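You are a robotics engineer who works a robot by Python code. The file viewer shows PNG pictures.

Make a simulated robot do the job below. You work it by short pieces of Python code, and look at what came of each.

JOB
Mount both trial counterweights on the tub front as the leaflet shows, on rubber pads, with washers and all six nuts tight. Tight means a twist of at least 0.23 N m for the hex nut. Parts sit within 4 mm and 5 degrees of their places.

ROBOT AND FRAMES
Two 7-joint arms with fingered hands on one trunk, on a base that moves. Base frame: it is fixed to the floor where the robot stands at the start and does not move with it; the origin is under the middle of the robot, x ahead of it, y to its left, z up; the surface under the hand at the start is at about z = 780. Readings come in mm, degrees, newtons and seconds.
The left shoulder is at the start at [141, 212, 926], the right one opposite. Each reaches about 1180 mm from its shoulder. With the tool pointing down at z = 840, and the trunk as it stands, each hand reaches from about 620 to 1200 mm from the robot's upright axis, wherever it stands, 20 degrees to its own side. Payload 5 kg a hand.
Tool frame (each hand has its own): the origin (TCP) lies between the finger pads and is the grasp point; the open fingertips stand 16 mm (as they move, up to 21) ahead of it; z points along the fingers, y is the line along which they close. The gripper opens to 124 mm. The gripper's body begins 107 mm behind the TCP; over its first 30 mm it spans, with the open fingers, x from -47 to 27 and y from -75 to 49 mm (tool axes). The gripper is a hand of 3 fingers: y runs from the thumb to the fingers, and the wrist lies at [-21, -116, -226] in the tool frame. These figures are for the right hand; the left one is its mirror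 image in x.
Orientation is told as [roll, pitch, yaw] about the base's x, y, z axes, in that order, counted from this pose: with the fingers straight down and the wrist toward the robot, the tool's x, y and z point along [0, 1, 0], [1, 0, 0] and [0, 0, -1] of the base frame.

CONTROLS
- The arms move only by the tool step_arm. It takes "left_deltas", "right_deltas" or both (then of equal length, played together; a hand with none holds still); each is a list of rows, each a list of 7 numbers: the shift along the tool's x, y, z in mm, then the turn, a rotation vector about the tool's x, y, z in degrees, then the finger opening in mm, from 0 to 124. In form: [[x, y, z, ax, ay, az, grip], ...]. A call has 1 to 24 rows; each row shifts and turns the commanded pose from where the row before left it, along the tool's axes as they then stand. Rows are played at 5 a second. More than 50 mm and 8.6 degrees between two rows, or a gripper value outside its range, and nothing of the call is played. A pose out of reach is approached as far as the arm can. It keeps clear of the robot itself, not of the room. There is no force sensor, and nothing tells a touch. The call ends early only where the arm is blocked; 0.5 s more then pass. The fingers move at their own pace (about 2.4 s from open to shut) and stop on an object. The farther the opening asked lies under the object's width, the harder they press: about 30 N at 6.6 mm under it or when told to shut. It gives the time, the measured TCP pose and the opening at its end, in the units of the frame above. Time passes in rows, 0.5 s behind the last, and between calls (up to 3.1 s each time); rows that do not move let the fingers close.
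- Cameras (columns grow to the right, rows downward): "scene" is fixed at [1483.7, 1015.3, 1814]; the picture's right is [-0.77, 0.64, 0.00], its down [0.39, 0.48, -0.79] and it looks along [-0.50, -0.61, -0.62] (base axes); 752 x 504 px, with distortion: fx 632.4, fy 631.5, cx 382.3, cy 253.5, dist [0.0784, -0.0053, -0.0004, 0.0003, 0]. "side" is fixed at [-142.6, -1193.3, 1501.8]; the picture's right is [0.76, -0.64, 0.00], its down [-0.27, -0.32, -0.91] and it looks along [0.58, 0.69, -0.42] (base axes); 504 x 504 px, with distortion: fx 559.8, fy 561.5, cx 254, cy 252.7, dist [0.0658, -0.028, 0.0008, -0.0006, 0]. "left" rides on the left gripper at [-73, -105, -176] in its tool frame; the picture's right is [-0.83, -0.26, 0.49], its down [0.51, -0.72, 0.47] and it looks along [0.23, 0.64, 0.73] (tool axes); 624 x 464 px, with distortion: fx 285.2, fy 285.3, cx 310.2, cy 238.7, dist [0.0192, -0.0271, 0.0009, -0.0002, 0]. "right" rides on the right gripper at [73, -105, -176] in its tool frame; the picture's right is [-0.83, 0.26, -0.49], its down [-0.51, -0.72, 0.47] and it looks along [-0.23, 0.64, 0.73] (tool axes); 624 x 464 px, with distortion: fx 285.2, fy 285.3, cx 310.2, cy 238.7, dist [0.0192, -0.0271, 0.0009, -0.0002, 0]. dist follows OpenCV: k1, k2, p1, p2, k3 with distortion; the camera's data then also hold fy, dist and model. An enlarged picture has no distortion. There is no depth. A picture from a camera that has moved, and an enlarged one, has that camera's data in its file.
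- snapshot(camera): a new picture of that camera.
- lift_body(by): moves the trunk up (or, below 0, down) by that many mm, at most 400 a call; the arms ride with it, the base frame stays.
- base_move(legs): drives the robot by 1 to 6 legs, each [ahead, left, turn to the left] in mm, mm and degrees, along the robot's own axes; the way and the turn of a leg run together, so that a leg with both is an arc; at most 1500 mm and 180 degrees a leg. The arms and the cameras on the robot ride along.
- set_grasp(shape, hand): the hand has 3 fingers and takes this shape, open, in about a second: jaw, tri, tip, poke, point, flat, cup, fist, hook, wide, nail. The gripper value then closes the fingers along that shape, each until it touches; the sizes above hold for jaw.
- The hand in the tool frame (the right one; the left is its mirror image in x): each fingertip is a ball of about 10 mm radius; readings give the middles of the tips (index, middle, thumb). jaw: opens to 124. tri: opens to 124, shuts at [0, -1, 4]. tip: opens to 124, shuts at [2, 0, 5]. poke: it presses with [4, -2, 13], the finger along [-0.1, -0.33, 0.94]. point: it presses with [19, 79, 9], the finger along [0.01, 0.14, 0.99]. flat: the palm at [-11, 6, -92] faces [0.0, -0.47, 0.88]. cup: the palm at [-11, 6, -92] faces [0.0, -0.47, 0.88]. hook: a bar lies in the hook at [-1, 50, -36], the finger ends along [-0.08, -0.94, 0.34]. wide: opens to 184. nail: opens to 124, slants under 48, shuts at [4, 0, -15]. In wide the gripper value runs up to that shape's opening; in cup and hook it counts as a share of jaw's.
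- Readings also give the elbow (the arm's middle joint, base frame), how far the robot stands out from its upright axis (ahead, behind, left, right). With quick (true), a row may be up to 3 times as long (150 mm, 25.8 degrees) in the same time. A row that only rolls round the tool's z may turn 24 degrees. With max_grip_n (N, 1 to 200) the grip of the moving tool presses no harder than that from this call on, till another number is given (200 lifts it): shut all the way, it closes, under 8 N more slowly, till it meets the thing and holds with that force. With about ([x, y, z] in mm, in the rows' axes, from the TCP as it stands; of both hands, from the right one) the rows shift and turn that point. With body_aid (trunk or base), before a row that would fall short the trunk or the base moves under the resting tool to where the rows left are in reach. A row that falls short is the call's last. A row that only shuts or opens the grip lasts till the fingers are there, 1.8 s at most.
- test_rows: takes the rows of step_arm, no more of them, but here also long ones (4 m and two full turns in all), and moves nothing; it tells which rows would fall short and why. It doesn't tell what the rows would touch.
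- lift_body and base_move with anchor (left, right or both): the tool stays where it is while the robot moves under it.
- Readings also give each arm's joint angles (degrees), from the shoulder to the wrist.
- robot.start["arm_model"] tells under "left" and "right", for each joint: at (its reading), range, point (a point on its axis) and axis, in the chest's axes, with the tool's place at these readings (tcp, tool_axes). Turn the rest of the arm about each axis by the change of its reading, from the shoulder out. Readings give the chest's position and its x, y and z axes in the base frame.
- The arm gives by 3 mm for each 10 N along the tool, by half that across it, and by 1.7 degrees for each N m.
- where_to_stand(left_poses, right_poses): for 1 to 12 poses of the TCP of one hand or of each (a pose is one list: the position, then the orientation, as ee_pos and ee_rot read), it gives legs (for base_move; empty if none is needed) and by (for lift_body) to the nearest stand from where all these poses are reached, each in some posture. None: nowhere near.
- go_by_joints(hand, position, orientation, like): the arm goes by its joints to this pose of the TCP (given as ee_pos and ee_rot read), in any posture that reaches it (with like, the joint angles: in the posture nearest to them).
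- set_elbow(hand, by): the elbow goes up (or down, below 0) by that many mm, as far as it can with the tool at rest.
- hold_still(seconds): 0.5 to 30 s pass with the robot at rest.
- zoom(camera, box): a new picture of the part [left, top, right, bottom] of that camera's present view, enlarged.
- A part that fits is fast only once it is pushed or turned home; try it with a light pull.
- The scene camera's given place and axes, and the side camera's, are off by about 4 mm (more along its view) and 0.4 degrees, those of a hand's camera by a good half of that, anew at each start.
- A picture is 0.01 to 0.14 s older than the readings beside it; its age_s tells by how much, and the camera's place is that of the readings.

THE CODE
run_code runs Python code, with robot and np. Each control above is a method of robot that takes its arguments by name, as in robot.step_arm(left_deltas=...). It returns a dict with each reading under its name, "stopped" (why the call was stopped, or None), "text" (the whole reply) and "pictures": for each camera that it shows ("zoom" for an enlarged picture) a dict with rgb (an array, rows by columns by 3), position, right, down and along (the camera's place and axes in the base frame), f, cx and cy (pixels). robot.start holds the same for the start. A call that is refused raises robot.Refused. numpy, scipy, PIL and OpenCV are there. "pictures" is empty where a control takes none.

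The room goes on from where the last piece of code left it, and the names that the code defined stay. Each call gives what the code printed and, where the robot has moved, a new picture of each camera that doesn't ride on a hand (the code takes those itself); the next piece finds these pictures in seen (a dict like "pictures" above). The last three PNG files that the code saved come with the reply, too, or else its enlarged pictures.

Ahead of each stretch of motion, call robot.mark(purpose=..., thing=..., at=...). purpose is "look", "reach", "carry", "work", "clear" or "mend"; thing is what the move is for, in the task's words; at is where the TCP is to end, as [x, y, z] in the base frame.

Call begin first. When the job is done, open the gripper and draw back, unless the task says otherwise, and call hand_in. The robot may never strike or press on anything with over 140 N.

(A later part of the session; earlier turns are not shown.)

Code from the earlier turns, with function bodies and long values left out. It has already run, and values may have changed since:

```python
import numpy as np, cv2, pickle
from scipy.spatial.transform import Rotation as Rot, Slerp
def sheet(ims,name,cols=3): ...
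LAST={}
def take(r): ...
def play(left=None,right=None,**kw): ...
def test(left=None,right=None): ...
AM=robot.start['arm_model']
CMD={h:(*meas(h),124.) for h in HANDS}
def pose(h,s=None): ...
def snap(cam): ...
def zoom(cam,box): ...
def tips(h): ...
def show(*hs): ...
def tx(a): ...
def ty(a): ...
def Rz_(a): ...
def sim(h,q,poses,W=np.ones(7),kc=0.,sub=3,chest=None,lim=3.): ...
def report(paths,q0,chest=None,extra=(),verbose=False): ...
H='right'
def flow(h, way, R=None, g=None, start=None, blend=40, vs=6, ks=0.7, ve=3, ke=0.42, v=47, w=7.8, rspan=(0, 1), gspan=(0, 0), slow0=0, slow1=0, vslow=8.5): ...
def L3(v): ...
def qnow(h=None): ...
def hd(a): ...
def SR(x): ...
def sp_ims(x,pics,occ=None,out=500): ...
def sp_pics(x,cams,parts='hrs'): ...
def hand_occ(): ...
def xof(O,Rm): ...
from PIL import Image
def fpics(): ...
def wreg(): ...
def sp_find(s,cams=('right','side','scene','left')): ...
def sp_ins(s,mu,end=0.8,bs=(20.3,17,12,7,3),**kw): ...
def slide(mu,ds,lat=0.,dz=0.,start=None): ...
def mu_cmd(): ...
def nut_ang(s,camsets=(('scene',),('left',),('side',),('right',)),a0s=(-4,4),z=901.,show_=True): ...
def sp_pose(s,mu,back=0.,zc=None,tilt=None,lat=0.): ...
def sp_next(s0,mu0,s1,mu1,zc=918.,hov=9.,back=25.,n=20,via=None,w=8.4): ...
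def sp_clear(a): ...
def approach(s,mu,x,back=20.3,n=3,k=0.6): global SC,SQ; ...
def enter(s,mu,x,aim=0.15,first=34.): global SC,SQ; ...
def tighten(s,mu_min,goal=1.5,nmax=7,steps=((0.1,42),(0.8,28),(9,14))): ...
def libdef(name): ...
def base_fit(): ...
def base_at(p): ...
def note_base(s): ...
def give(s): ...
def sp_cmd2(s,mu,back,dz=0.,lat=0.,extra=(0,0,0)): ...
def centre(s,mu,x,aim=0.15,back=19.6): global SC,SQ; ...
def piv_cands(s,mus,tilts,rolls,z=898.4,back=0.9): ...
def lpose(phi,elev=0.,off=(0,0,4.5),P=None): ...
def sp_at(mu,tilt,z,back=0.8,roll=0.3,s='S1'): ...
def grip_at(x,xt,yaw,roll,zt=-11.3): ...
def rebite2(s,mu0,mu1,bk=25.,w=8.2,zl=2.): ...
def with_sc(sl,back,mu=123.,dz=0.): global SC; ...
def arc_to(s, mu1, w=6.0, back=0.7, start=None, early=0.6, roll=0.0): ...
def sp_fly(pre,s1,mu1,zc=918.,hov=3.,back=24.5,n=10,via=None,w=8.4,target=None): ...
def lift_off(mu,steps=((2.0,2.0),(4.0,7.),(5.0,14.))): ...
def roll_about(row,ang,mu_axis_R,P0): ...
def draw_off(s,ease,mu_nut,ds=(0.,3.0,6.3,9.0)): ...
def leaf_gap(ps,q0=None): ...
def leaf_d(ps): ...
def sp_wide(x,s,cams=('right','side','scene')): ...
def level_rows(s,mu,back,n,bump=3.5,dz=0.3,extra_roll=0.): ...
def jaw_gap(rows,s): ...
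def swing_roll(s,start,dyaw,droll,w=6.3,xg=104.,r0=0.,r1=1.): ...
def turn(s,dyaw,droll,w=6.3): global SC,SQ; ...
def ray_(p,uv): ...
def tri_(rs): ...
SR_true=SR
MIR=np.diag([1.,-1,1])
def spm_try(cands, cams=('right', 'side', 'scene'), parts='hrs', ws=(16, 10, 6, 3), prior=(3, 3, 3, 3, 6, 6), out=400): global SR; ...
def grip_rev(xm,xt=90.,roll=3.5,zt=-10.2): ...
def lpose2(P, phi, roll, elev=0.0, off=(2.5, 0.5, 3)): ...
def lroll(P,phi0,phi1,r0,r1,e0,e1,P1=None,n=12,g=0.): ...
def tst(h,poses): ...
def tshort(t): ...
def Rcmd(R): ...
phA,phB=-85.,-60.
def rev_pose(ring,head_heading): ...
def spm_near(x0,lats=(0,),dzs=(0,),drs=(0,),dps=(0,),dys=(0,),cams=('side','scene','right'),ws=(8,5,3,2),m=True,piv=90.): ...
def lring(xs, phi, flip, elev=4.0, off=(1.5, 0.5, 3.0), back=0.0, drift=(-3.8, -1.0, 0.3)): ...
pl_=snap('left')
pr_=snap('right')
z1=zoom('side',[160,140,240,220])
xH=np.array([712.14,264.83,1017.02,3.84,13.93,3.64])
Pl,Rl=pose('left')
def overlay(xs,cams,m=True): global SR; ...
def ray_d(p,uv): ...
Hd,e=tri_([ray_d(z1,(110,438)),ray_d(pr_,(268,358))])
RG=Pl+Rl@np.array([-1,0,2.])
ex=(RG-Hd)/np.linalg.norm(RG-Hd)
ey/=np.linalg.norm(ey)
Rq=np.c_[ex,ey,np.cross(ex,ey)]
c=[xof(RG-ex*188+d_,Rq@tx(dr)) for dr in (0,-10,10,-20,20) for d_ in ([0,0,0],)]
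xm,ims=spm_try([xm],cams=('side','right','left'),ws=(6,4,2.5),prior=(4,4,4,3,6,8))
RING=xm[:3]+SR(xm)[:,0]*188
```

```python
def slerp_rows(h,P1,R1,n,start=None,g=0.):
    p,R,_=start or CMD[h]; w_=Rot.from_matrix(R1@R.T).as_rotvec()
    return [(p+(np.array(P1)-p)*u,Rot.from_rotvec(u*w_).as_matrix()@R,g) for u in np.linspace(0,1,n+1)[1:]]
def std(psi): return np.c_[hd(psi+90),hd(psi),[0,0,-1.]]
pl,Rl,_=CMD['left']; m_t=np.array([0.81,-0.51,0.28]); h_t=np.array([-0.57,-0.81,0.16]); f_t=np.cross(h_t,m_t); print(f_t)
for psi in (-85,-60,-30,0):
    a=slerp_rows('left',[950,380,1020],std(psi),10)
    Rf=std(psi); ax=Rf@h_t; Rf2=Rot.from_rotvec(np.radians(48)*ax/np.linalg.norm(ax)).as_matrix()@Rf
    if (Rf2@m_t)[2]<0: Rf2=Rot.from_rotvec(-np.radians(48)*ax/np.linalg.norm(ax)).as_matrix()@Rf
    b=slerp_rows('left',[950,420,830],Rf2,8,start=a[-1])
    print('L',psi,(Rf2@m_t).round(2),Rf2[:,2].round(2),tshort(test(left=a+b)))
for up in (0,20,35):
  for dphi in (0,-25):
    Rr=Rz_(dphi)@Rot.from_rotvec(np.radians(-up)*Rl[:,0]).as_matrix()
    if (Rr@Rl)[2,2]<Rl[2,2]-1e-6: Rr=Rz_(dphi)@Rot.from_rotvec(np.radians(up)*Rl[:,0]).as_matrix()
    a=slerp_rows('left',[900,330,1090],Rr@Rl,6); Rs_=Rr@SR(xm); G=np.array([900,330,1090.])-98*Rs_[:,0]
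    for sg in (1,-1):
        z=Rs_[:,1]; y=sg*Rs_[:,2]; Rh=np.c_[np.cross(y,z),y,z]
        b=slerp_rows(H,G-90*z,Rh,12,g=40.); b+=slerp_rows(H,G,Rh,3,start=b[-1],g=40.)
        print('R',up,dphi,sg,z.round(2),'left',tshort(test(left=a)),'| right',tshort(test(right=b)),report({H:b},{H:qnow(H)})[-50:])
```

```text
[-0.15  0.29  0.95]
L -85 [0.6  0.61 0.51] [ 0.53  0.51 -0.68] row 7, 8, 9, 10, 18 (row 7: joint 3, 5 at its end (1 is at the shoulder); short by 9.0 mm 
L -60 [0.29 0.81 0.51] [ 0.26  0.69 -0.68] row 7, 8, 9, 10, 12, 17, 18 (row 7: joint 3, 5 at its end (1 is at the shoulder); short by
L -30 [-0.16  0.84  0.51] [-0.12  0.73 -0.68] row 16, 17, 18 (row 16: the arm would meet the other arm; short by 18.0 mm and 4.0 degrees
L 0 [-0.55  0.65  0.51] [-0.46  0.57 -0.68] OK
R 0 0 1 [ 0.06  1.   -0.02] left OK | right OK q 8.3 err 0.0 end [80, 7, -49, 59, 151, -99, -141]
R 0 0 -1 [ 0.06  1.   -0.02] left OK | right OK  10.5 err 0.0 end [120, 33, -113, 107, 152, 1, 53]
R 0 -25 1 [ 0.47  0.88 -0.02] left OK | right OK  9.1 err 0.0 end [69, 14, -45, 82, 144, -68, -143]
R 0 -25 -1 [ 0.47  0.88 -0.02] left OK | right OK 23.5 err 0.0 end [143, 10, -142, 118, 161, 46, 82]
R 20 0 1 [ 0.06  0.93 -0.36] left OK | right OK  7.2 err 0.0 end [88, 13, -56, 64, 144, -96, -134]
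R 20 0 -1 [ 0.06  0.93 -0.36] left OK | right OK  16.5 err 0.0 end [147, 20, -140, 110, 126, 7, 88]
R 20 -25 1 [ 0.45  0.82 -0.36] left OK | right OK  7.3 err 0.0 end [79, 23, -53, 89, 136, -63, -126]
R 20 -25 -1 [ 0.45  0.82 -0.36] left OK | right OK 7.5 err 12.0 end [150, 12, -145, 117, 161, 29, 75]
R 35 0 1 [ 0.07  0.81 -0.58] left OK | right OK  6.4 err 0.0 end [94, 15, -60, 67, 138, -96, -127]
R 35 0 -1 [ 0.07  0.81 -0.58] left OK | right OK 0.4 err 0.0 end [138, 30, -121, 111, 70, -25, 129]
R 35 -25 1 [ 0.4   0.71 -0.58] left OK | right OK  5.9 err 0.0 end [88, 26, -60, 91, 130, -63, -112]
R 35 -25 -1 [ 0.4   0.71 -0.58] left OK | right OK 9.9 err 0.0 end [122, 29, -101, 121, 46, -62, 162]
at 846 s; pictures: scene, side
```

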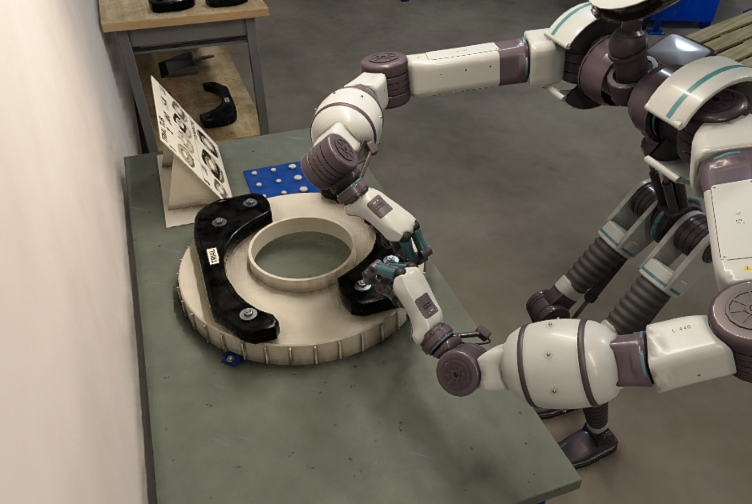

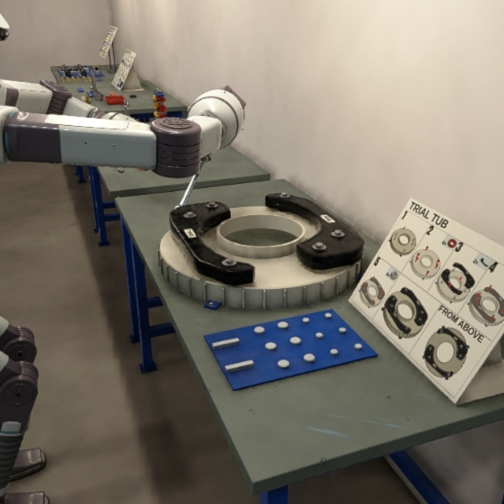

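```python
def margins(h,ps,q0=None):
    o=sim(h,qnow(h) if q0 is None else q0,ps); Qs=np.array([a[0] for a in o]); rg=np.array(AM[h]['range']); m=np.minimum(Qs-rg[:,0],rg[:,1]-Qs)
    return m.min(),int(m.min(0).argmin()+1),abs(np.diff(Qs,axis=0)).max(),max(a[2] for a in o),Qs[-1]
Pl,Rl=pose('left'); ring_t=(RING-Pl)@Rl; out=[]
for ring in ([900,280,1080],[950,250,1080],[1000,200,1090]):
  for up in (15,30):
    for dphi in (-25,-10,5):
      Rr=Rz_(dphi)@Rot.from_rotvec(np.radians(up)*hd(phA-90)).as_matrix()
      a=slerp_rows('left',np.array(ring)-Rr@Rl@ring_t,Rr@Rl,6); ml=margins('left',a); Rs_=Rr@SR(xm); G=np.array(ring)-98*Rs_[:,0]
      for ob in (0,25):
        z=np.cos(np.radians(ob))*Rs_[:,1]-np.sin(np.radians(ob))*Rs_[:,0]; y=-Rs_[:,2]; Rh=np.c_[np.cross(y,z),y,z]
        b=slerp_rows(H,G-130*z+[0,0,20],std(0),12,g=40.); b+=slerp_rows(H,G-50*z,Rh,10,start=b[-1],g=40.); b+=slerp_rows(H,G,Rh,2,start=b[-1],g=40.)
        mr=margins(H,b); out.append((min(ml[0],mr[0]),ring,up,dphi,ob,z.round(2).tolist(),'L',round(ml[0]),ml[1],ml[4].round().astype(int).tolist(),'R',round(mr[0]),mr[1],round(mr[2]),round(mr[3]),mr[4].round().astype(int).tolist()))
for o_ in sorted(out,key=lambda t:-t[0])[:14]: print(*o_[1:])
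```

```text
[1000, 200, 1090] 15 -10 0 [0.23, 0.93, -0.27] L 28 7 [103, 40, -96, 66, -134, -72, -131] R 37 1 10 0 [111, 39, -94, 96, 85, -25, 106]
[1000, 200, 1090] 15 -10 25 [-0.04, 0.81, -0.59] L 28 7 [103, 40, -96, 66, -134, -72, -131] R 34 1 10 0 [119, 32, -97, 87, 99, -47, 84]
[950, 250, 1080] 15 -10 0 [0.23, 0.93, -0.27] L 28 7 [101, 49, -97, 78, -134, -71, -135] R 37 1 11 0 [105, 40, -89, 106, 66, -29, 123]
[950, 250, 1080] 15 -10 25 [-0.04, 0.81, -0.59] L 28 7 [101, 49, -97, 78, -134, -71, -135] R 34 1 11 0 [119, 33, -97, 98, 90, -45, 97]
[900, 280, 1080] 15 -10 0 [0.23, 0.93, -0.27] L 27 7 [101, 55, -97, 88, -134, -69, -139] R 29 4 12 0 [101, 41, -86, 114, 55, -34, 133]
[900, 280, 1080] 15 -10 25 [-0.04, 0.81, -0.59] L 27 7 [101, 55, -97, 88, -134, -69, -139] R 33 1 11 0 [118, 35, -97, 107, 82, -46, 107]
[1000, 200, 1090] 30 -10 0 [0.22, 0.83, -0.51] L 27 7 [97, 35, -91, 59, -127, -83, -133] R 35 1 10 0 [117, 38, -96, 98, 76, -37, 110]
[1000, 200, 1090] 30 -10 25 [-0.06, 0.63, -0.78] L 27 7 [97, 35, -91, 59, -127, -83, -133] R 32 1 9 0 [126, 29, -101, 88, 91, -56, 89]
[950, 250, 1080] 30 -10 0 [0.22, 0.83, -0.51] L 27 7 [95, 43, -92, 72, -128, -83, -138] R 34 1 11 0 [113, 39, -93, 107, 64, -41, 123]
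[950, 250, 1080] 30 -10 25 [-0.06, 0.63, -0.78] L 27 7 [95, 43, -92, 72, -128, -83, -138] R 31 1 10 0 [126, 30, -101, 98, 85, -56, 100]
[900, 280, 1080] 30 -10 0 [0.22, 0.83, -0.51] L 26 7 [94, 50, -93, 83, -128, -82, -143] R 27 4 11 0 [112, 40, -92, 116, 56, -45, 131]
[900, 280, 1080] 30 -10 25 [-0.06, 0.63, -0.78] L 26 7 [94, 50, -93, 83, -128, -82, -143] R 30 1 11 0 [126, 31, -100, 107, 80, -58, 109]
[1000, 200, 1090] 15 -25 0 [0.46, 0.84, -0.27] L 25 5 [104, 31, -99, 48, -139, -89, -115] R 26 7 12 0 [102, 38, -84, 105, 46, -39, 146]
[1000, 200, 1090] 15 -25 25 [0.17, 0.79, -0.59] L 25 5 [104, 31, -99, 48, -139, -89, -115] R 34 1 10 0 [120, 32, -98, 95, 80, -47, 115]
at 846 s; pictures: none, as the robot has not moved
```

```python
ringP=np.array([975,225,1085.]); Rr=Rz_(-10)@Rot.from_rotvec(np.radians(20)*hd(phA-90)).as_matrix()
pl,Rlc,_=CMD['left']; dl=Pl-pl
lw=flow('left',[pl+[10,0,60],ringP-Rr@Rl@ring_t-dl],R=Rr@Rlc,g=0.,v=20,w=3.,rspan=(0.2,1))
Rs_=Rr@SR(xm); G=ringP-98*Rs_[:,0]; z=Rs_[:,1]; y=-Rs_[:,2]; Rh=np.c_[np.cross(y,z),y,z]; print(Rh.round(2),G.round())
preG=G-75*z
p,R,g=CMD[H]; print(np.degrees(Rot.from_matrix(Rh@R.T).as_rotvec()).round(0),np.degrees(Rot.from_matrix(Rh@R.T).magnitude()))
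rw=flow(H,[np.array([800,170,1030.]),np.array([860,90,1040.]),preG],R=Rh,g=26.,w=7.6,rspan=(0.0,0.97))
print(len(lw),len(rw))
n=max(len(rw),len(lw)+4); lw2=[CMD['left']]*4+lw; lw2+=[lw2[-1]]*(n-len(lw2)); rw2=rw+[rw[-1]]*(n-len(rw))
print(report({'left':lw2,H:rw2},{h:qnow(h) for h in ('left','right')},verbose=False)); print(test(left=lw2,right=rw2)[:200])
print(np.array([a[0] for a in sim(H,qnow(H),rw2)]).round().astype(int)[::2])
hl=(xm[:3]-Pl)@Rl
print(np.c_[[q[0]+dl+q[1]@hl for q in lw2],[q[0] for q in rw2]].round().astype(int)[::2])
```

```text
[[ 0.6   0.77  0.22]
 [ 0.16 -0.39  0.91]
 [ 0.79 -0.5  -0.36]] [ 917.  209. 1008.]
[  28.   67. -117.] 137.39262531119797
13 23
 | left margin 25 (j7) room 114 dq 3.9 err 0.0 end [100, 43, -95, 69, -132, -76, -134] | right margin 14 (j3) room 174 dq 13.6 err 0.0 end [142, 37, -133, 103, 119, -6, 89] | gap 49
every row is in reach
left fingertips at the last pose, as now bent (base frame): [[972.0, 225.0, 1089.0], [993.0, 225.0, 1084.0], [983.0, 227.0, 1082.0]]
right fingertips at the last pose, as now ben
[[ 111   21  -83   81  127  -78  -48]
 [ 110   26  -82   82  130  -75  -41]
 [ 109   31  -82   84  132  -70  -32]
 [ 108   36  -82   86  134  -64  -22]
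 [ 108   40  -84   89  136  -57  -11]
 [ 108   44  -86   92  136  -50    0]
 [ 110   47  -89   94  135  -42   13]
 [ 114   50  -95   97  132  -34   29]
 [ 121   50 -104   99  127  -26   48]
 [ 133   45 -120  102  120  -15   74]
 [ 141   39 -132  103  118   -7   87]
 [ 142   37 -133  103  119   -6   89]]
[[ 785  282  859  804  265 1008]
 [ 785  282  859  803  237 1014]
 [ 787  282  867  802  212 1020]
 [ 794  277  898  802  190 1025]
 [ 810  259  918  807  170 1029]
 [ 826  238  926  815  152 1032]
 [ 844  216  932  826  135 1034]
 [ 857  201  936  840  118 1037]
 [ 863  194  937  860  106 1038]
 [ 863  194  937  883  120 1037]
 [ 863  194  937  894  134 1035]
 [ 863  194  937  900  141 1035]]
at 846 s; pictures: scene, side
```

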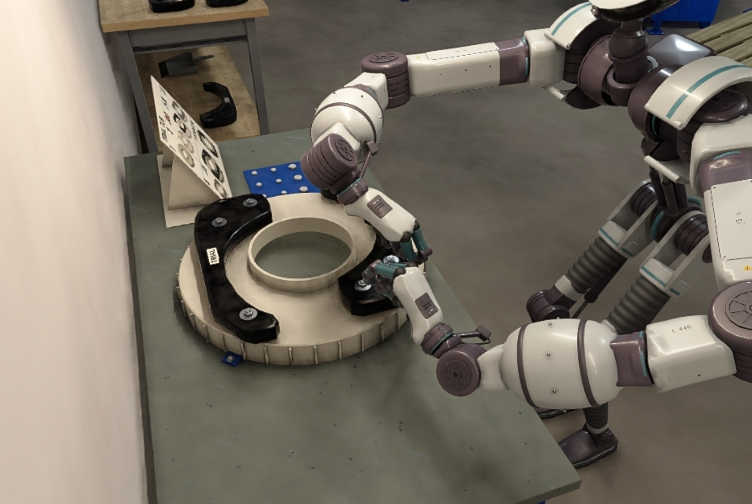

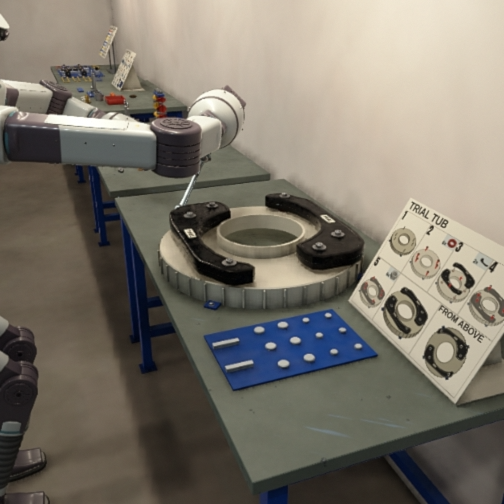

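```python
def slerp(Ra,Rb,u): return Rot.from_rotvec(u*Rot.from_matrix(Rb@Ra.T).as_rotvec()).as_matrix()@Ra
def bez_rows(h,Pc,P1,Rc,R1,n,g,start=None,ease=0.4):
    p,R,_=start or CMD[h]; ts=np.linspace(0,1,400)
    Rs=[slerp(slerp(R,Rc,t),slerp(Rc,R1,t),t) for t in ts]; Ps=np.array([(1-t)**2*p+2*t*(1-t)*np.array(Pc)+t*t*np.array(P1) for t in ts])
    ds=np.hypot(np.array([np.degrees(Rot.from_matrix(a_.T@b_).magnitude()) for a_,b_ in zip(Rs,Rs[1:])])/8.,np.linalg.norm(np.diff(Ps,axis=0),axis=1)/45.); sc=np.r_[0,np.cumsum(ds)]; sc/=sc[-1]
    k=np.ones(n); k[0]=ease; k[1]=0.8; k[-1]=ease*0.8; k[-2]=0.75; us=np.cumsum(k)/k.sum(); ix=np.minimum(np.searchsorted(sc,us-1e-9),399)
    return [(Ps[i],Rs[i],g) for i in ix]
def maxstep(h,rows,start=None):
    r=[start or CMD[h]]+rows; return round(max(np.degrees(Rot.from_matrix(a_[1].T@b_[1]).magnitude()) for a_,b_ in zip(r,r[1:])),1),round(max(np.linalg.norm(a_[0]-b_[0]) for a_,b_ in zip(r,r[1:])),1)
for psi in (20,0,-15):
    rw=bez_rows(H,[780,60,1050],preG,std(psi),Rh,23,26.); print(psi,maxstep(H,rw),report({H:rw},{H:qnow(H)}))
```

```text
20 (np.float64(7.4), np.float64(17.6))  | right margin 38 (j6) room 193 dq 8.5 err 0.0 end [118, 46, -100, 103, 87, -27, 105]
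0 (np.float64(7.5), np.float64(15.9))  | right margin 37 (j4) room 190 dq 8.8 err 0.0 end [116, 46, -96, 103, 86, -29, 105]
-15 (np.float64(7.6), np.float64(14.3))  | right margin 35 (j4) room 188 dq 9.5 err 0.0 end [114, 46, -94, 103, 85, -30, 105]
at 846 s; pictures: none, as the robot has not moved
```

```python
rw=bez_rows(H,[780,60,1050],preG,std(10),Rh,22,26.)
n=len(rw); lw2=[CMD['left']]*5+lw; lw2+=[lw2[-1]]*(n-len(lw2))
tt=test(left=lw2,right=rw); print(tt[:30],maxstep(H,rw),report({'left':lw2,H:rw},{h:qnow(h) for h in ('left','right')}))
if tt.startswith('every'):
    robot.mark(purpose='mend',thing='spanner',at=L3(preG)); play(left=lw2,right=rw); show(H); show('left')
    Pl2,Rl2=pose('left'); x0=xof(Pl2+Rl2@hl,Rl2@Rl.T@SR(xm))
    sheet(overlay(x0,('side','right','left','scene')),'b.png')
```

```text
every row is in reach
left fin (np.float64(7.8), np.float64(17.6))  | left margin 25 (j7) room 114 dq 3.9 err 0.0 end [100, 43, -95, 69, -132, -76, -134] | right margin 38 (j6) room 192 dq 8.7 err 0.0 end [117, 46, -98, 103, 86, -28, 105] | gap 50
right p [ 899.8  142.8 1033.3] rpy [ 65.5  30.2 -26.6] dp [ 0.01  1.8  -1.34] dr [-0.08 -0.04  0.15] g 26.7 tips [[5.8, 22.1, -13.7], [-12.4, -4.6, -57.0], [3.0, -24.9, -15.8]] q [118, 46, -100, 103, 87, -27, 105] elb [386.0, -260.0, 1228.0]
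stop 324 t 850.9 chest [196.3, 360.7, 1240.2] base [142.7, 379.4, -18.7]
left p [ 977.9  227.2 1084.5] rpy [-167.2  -86.3   72.1] dp [-4.64 -1.96  0.08] dr [0.28 0.1  0.17] g 0.0 tips [[-6.2, 4.7, 3.4], [14.6, -0.6, 0.4], [5.0, -1.3, -0.2]] q [100, 43, -95, 70, -132, -75, -134] elb [715.0, 725.0, 1113.0]
stop 324 t 850.9 chest [196.3, 360.7, 1240.2] base [142.7, 379.4, -18.7]
at 851 s; pictures: scene, side, b.png
```

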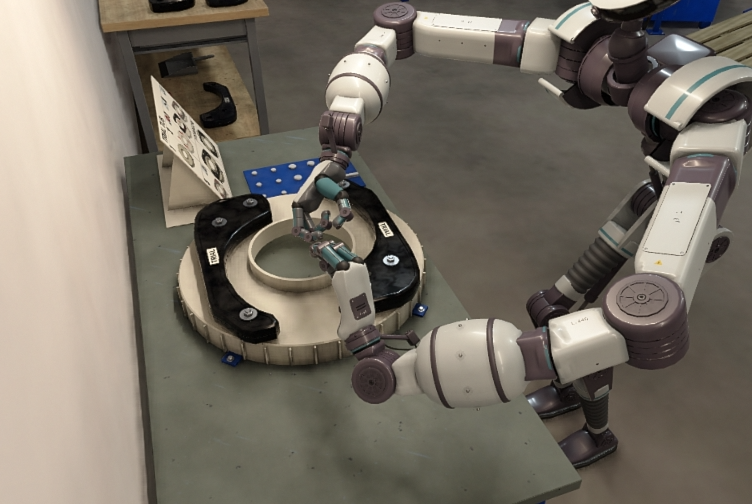

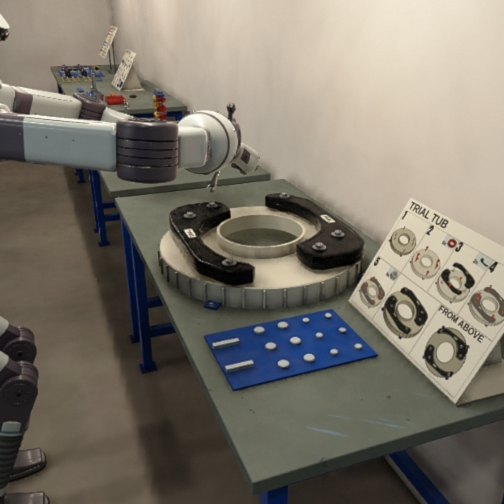

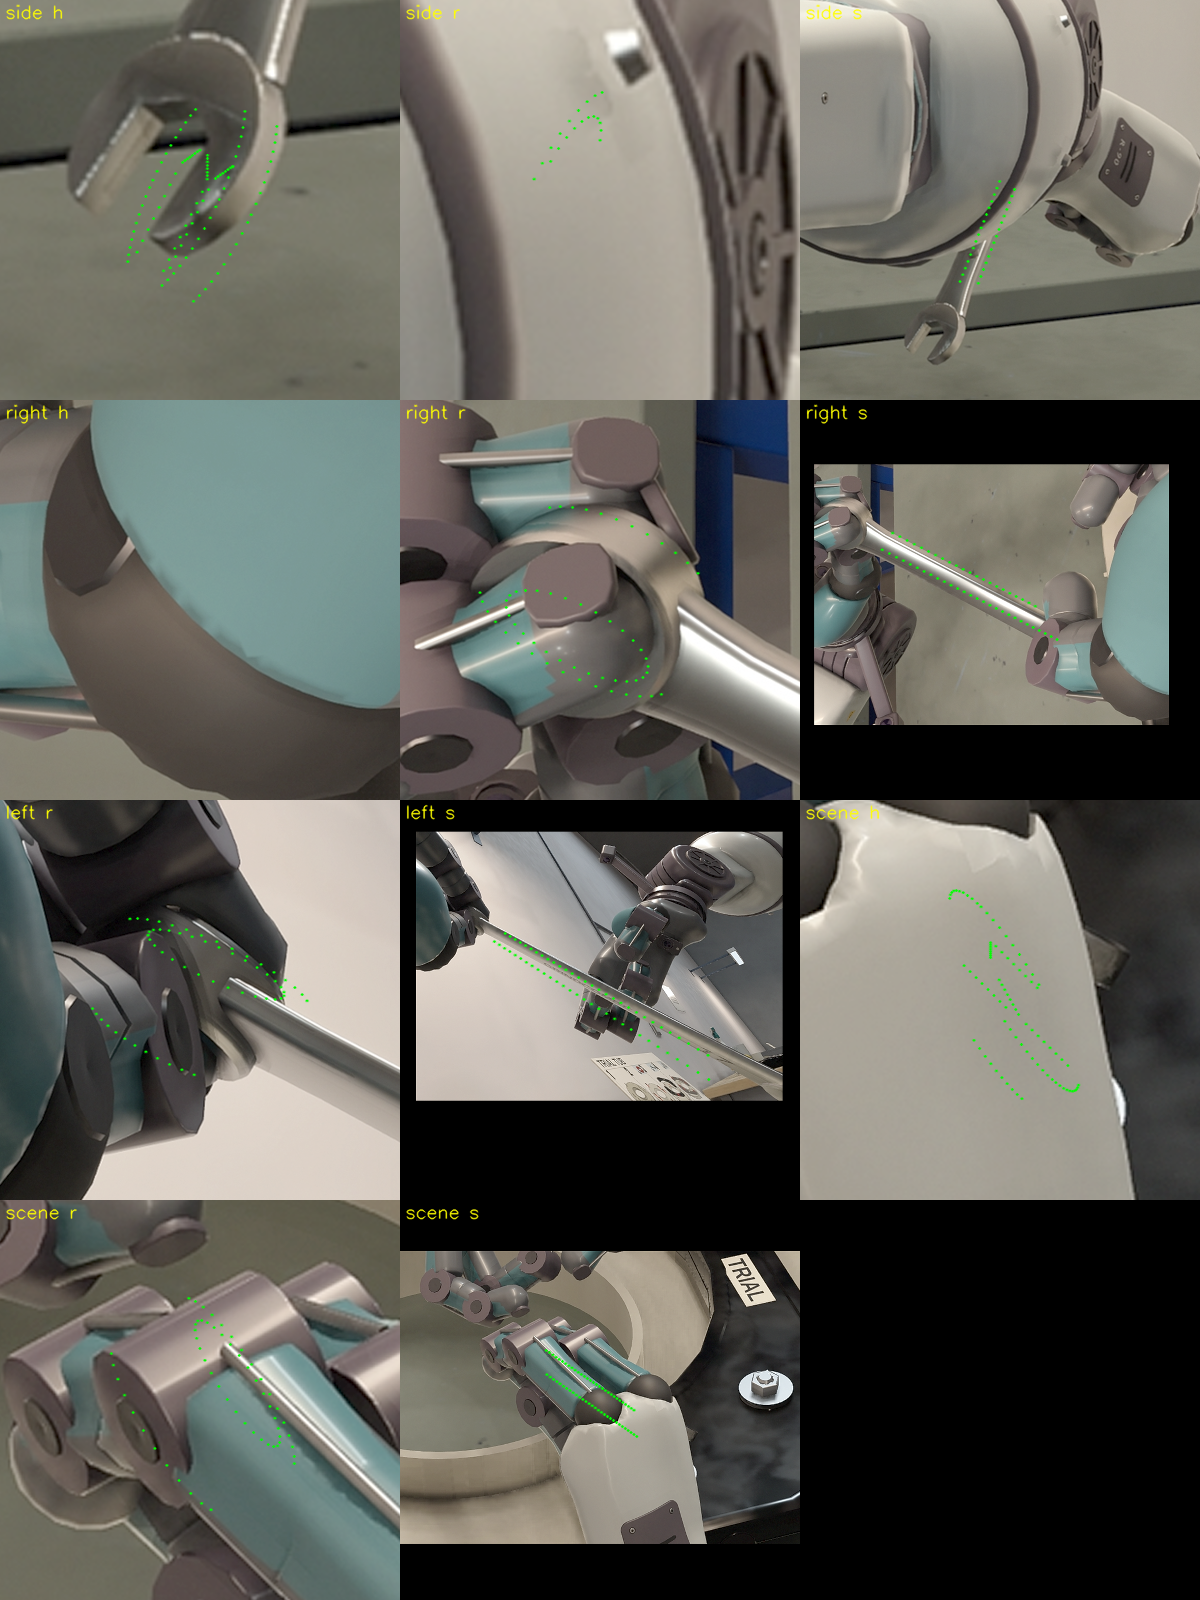

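```python
ring0=x0[:3]+SR(x0)[:,0]*188; ps=LAST['side']; dh=-3.4*np.array(ps['right'])-9.4*np.array(ps['down']); c=[]
for da in (0,-6,6):
    hd_=x0[:3]+dh+da*np.array(ps['along']); ex=(ring0-hd_)/np.linalg.norm(ring0-hd_); ey=SR(x0)[:,1]-ex*(SR(x0)[:,1]@ex); ey/=np.linalg.norm(ey); Rq=np.c_[ex,ey,np.cross(ex,ey)]
    for dr in (-20,-30,20,30): c.append(xof(hd_,Rq@tx(dr)))
xm,ims=spm_try(c,cams=('side','right','left'),ws=(14,9,5,3),prior=(4,4,4,3,6,8))
xm,ims=spm_try([xm,xof(xm[:3],SR(xm)@tx(5)),xof(xm[:3],SR(xm)@tx(-5))],cams=('side','right','left'),ws=(7,4,2.5),prior=(4,4,4,3,6,8)); sheet(ims,'b.png')
RING=xm[:3]+SR(xm)[:,0]*188; print('ring in left tool',((RING-Pl2)@Rl2).round(1),(Rl2.T@SR(xm)).round(2)); print('left tips about the ring',((tips('left')-RING)@SR(xm)).round(1)); print(SR(xm).round(2))
```

```text
spanner(m) [858.95 194.6  946.76  11.62   4.98 -49.3 ] 251 328 world pitch 49.2 roll -4.4 in tool [-83.89  -8.05  68.89] yaw/pitch/roll [  2.46   1.13 -61.99] tips [[89.3, -86.8, 16.4], [69.1, -112.6, 59.4], [84.4, -66.6, 58.7]]
spanner(m) [857.82 193.35 947.09  12.42   5.77 -48.76] 272 319 world pitch 48.8 roll -4.3 in tool [-84.51  -8.6   67.39] yaw/pitch/roll [  2.57   1.71 -61.2 ] tips [[89.1, -86.3, 17.0], [68.5, -111.2, 60.2], [84.2, -65.4, 59.0]]
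ring in left tool [-0.6  3.9  1.4] [[ 0.61 -0.27 -0.75]
 [ 0.77 -0.02  0.63]
 [-0.18 -0.96  0.2 ]]
left tips about the ring [[ -3.2  -0.5   5.1]
 [  5.9  -3.  -14.4]
 [ -0.4   0.1  -7.8]]
[[ 0.64 -0.18 -0.75]
 [ 0.17  0.98 -0.09]
 [ 0.75 -0.07  0.65]]
at 851 s; pictures: b.png
```

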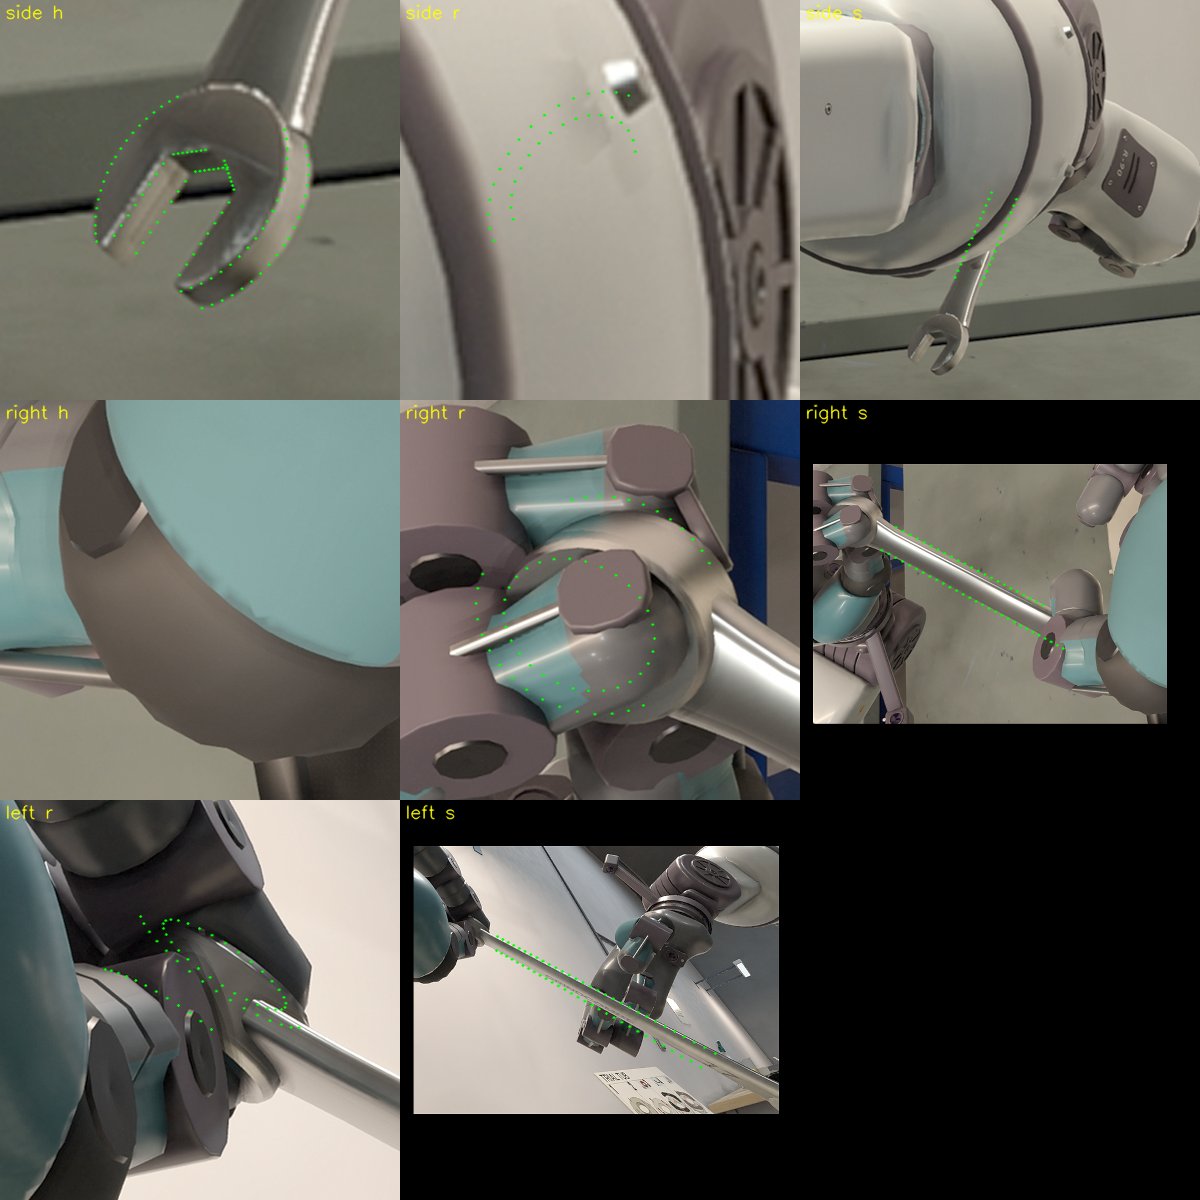

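```python
RING=xm[:3]+SR(xm)[:,0]*188; c=[]; ra=(xm[:3]-np.array(ps['position'])); ra/=np.linalg.norm(ra)
for da in (-4,-8,-12):
  for dy in (0,-3):
    hd_=xm[:3]+da*ra; r_=RING-5*SR(xm)[:,0]+dy*SR(xm)[:,1]; ex=(r_-hd_)/np.linalg.norm(r_-hd_); ey=SR(xm)[:,1]-ex*(SR(xm)[:,1]@ex); ey/=np.linalg.norm(ey); Rq=np.c_[ex,ey,np.cross(ex,ey)]
    print(round(np.linalg.norm(r_-hd_),1),end=' '); c.append(xof(hd_,Rq))
xm2,ims=spm_try(c,cams=('side','right'),ws=(9,6,4,2.5),prior=(4,4,4,3,6,8)); sheet(ims+overlay(xm2,('left',)),'b.png')
RING=xm2[:3]+SR(xm2)[:,0]*188; print('ring in left tool',((RING-Pl2)@Rl2).round(1)); print('left tips about the ring',((tips('left')-RING)@SR(xm2)).round(1)); print(SR(xm2).round(2))
Rs_=SR(xm2); G=xm2[:3]+90*Rs_[:,0]
for ob in (0,10,20):
  for rl in (0,10):
    Rq=Rs_@tx(-rl); z=np.cos(np.radians(ob))*Rq[:,1]-np.sin(np.radians(ob))*Rq[:,0]; y=-Rq[:,2]; Rh=np.c_[np.cross(y,z),y,z]
    b=slerp_rows(H,G-40*z,Rh,5,g=40.); b+=slerp_rows(H,G,Rh,2,start=b[-1],g=40.); print(ob,rl,z.round(2),np.round(np.degrees(Rot.from_matrix(Rh@CMD[H][1].T).magnitude())),tshort(test(right=b)),report({H:b,'left':[CMD['left']]*len(b)},{h:qnow(h) for h in ('left','right')})[:90])
```

```text
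184.1 184.0 185.2 185.1 186.4 186.3 spanner(m) [852.15 185.59 950.03  13.96   4.88 -47.25] 194 239 world pitch 46.9 roll -5.9 in tool [-86.85 -11.46  58.04] yaw/pitch/roll [  3.16   4.11 -61.68] tips [[89.0, -82.4, 12.1], [66.3, -107.1, 54.5], [83.5, -61.8, 54.1]]
ring in left tool [-3.1  2.5  3. ]
left tips about the ring [[ -0.3   0.3   3.8]
 [  9.2  -2.4 -15.5]
 [  2.9   0.9  -9. ]]
[[ 0.65 -0.2  -0.73]
 [ 0.21  0.98 -0.08]
 [ 0.73 -0.1   0.68]]
0 0 [-0.2   0.98 -0.1 ] 29.0 OK  | right margin 32 (j5) room 126 dq 16.7 err 0.0 end [103, 34, -82, 81, 130, -49, 58] | le
0 10 [-0.07  0.97 -0.22] 19.0 OK  | right margin 42 (j5) room 152 dq 11.1 err 0.0 end [108, 37, -88, 89, 119, -40, 71] | le
10 0 [-0.31  0.92 -0.23] 32.0 OK  | right margin 34 (j5) room 154 dq 18.4 err 0.0 end [107, 31, -84, 77, 128, -57, 55] | le
10 10 [-0.18  0.92 -0.34] 23.0 OK  | right margin 43 (j5) room 180 dq 13.0 err 0.0 end [112, 34, -90, 85, 118, -48, 67] | le
20 0 [-0.41  0.85 -0.35] 37.0 OK  | right margin 36 (j5) room 181 dq 20.0 err 0.0 end [111, 28, -87, 73, 126, -63, 51] | le
20 10 [-0.28  0.84 -0.46] 30.0 OK  | right margin 44 (j5) room 201 dq 14.8 err 0.0 end [115, 31, -92, 81, 118, -56, 64] | le
at 851 s; pictures: scene, side, b.png
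```

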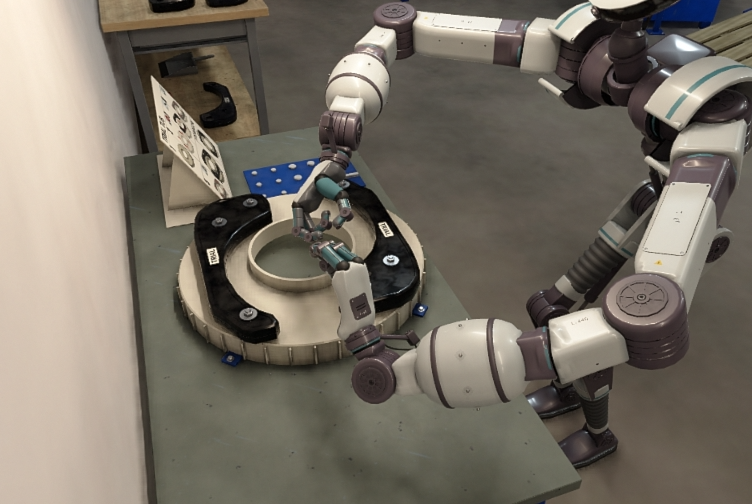

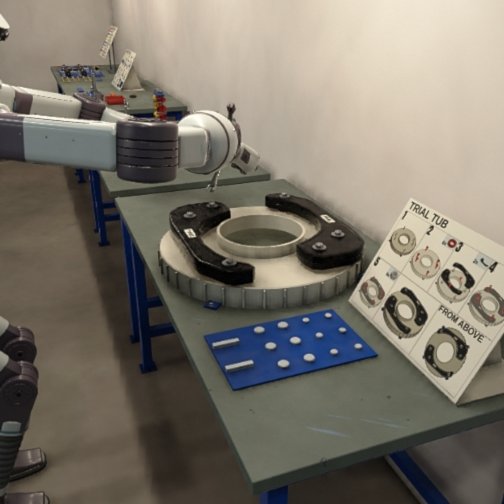

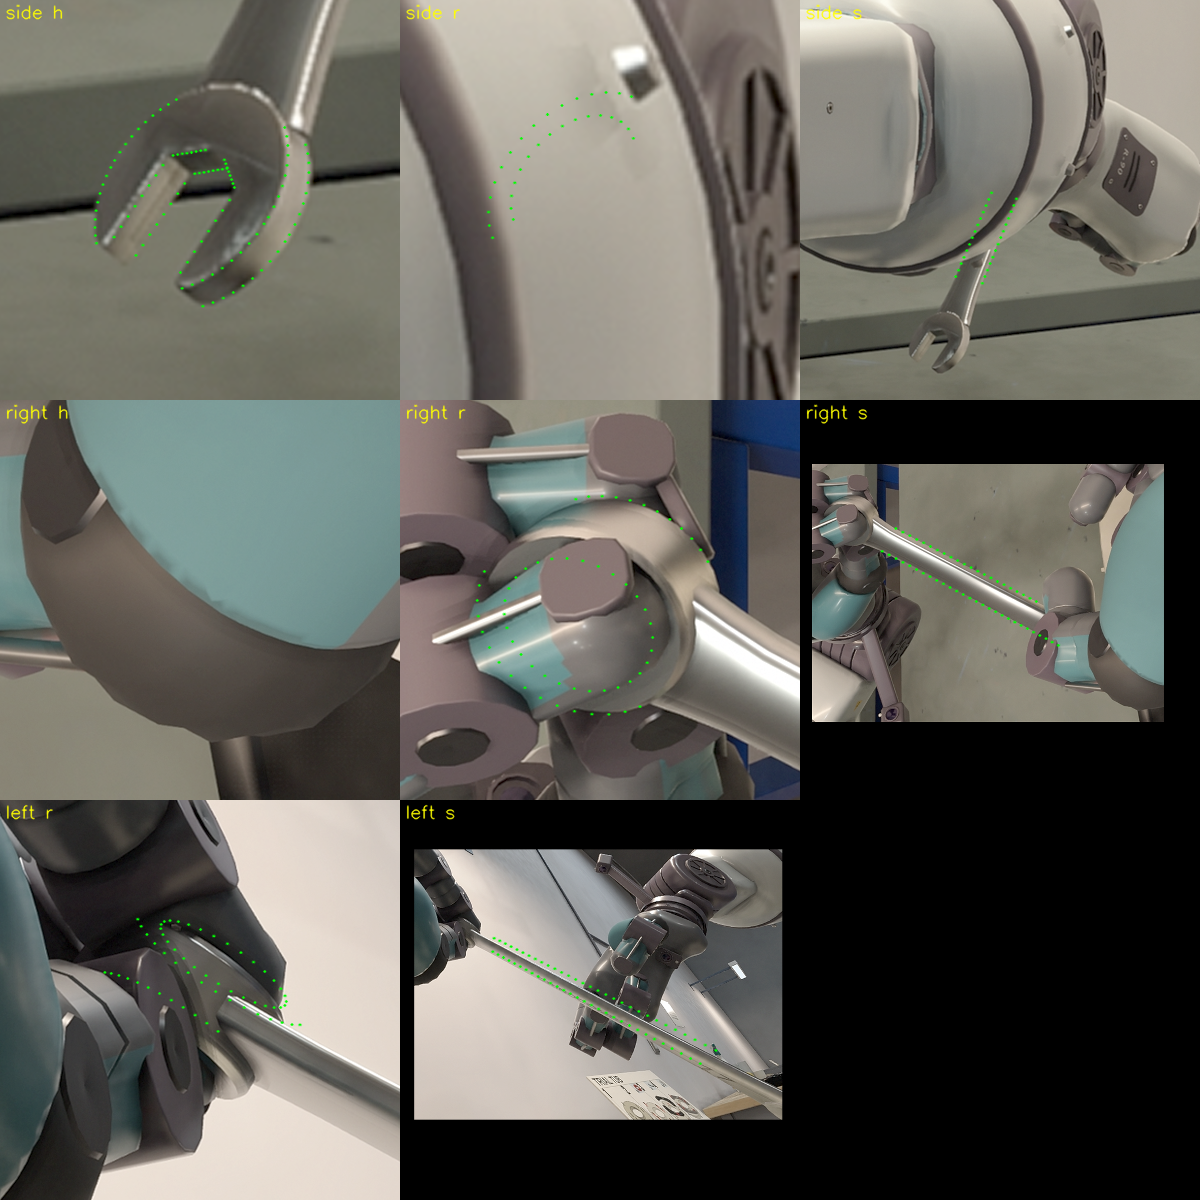

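```python
xm=0.5*(xm+xm2)
SR=lambda x: SR_true(x)@MIR
try: old_pics=sp_pics(xm,('right',),'rs'); old_occ=hand_occ()
finally: SR=SR_true
print(type(old_occ), old_occ.keys() if hasattr(old_occ,'keys') else len(old_occ))
Rs_=SR(xm); G=xm[:3]+Rs_@np.array([90,-1.2,0]); z=Rs_[:,1]; y=-Rs_[:,2]; Rh=np.c_[np.cross(y,z),y,z]
robot.mark(purpose='mend',thing='spanner',at=L3(G-34*z))
r=robot.set_grasp(shape='jaw',hand='right'); take(r); print(r['stopped']); show(H)
```

```text
<class 'tuple'> 2
None
right p [ 899.6  143.7 1034.3] rpy [ 65.6  30.3 -26.5] dp [-0.25  2.65 -0.4 ] dr [ 0.   -0.03  0.21] g 118.4 tips [[6.9, 70.4, 4.0], [-15.1, 65.1, 6.3], [1.5, -71.0, 2.6]] q [118, 46, -100, 103, 87, -27, 105] elb [386.0, -260.0, 1228.0]
stop 325 t 851.8 chest [196.2, 360.6, 1240.2] base [142.7, 379.4, -18.7]
at 852 s; pictures: scene, side, 5396_zoom.png, 5397_zoom.png
```

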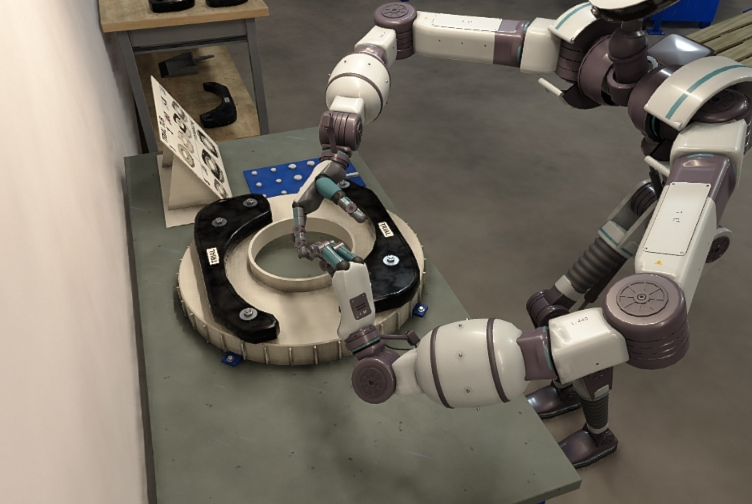

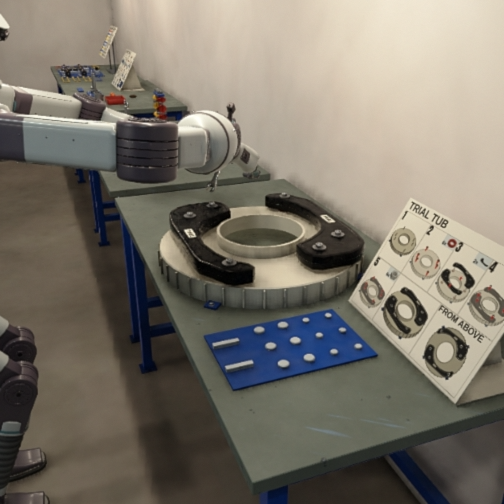

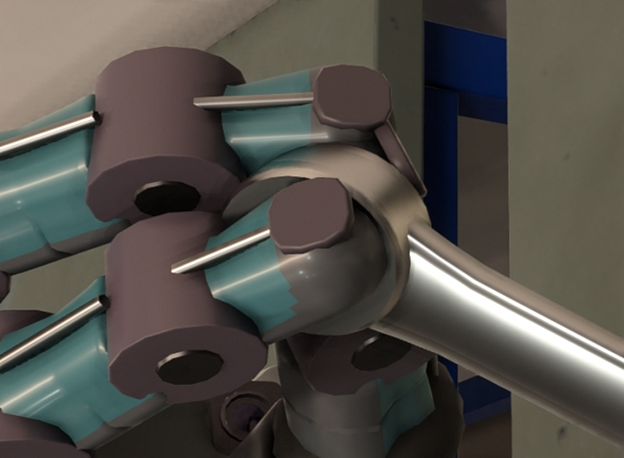

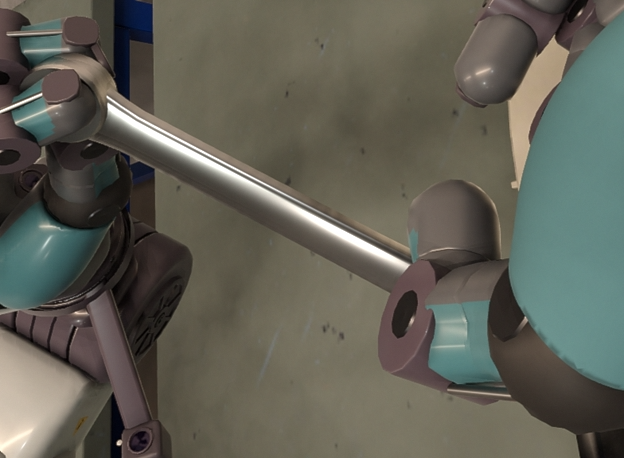

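```python
CMD[H]=(CMD[H][0],CMD[H][1],124.)
xm,ims=spm_try([xm,xm2,xof(xm[:3]+4*ra,SR(xm))],cams=('side','right'),ws=(9,6,4,2.5),prior=(4,4,4,3,6,8)); sheet(ims+overlay(xm,('left',)),'b.png')
RING=xm[:3]+SR(xm)[:,0]*188; Pl2,Rl2=pose('left'); print('ring in left tool',((RING-Pl2)@Rl2).round(1)); print('left tips about the ring',((tips('left')-RING)@SR(xm)).round(1)); print(SR(xm).round(2))
```

```text
spanner(m) [854.03 188.02 949.15  12.65   4.04 -48.76] 202 249 world pitch 48.3 roll -6.0 in tool [-86.79  -9.39  60.56] yaw/pitch/roll [  2.44   2.73 -62.8 ] tips [[94.2, -89.0, -39.4], [72.1, -84.0, -37.1], [82.7, -25.3, 86.4]]
ring in left tool [-3.9  4.2  4.2]
left tips about the ring [[ -0.8   1.3   1.9]
 [  8.3  -0.8 -17.7]
 [  2.1   2.2 -11. ]]
[[ 0.64 -0.17 -0.75]
 [ 0.19  0.98 -0.06]
 [ 0.75 -0.1   0.66]]
at 852 s; pictures: b.png
```

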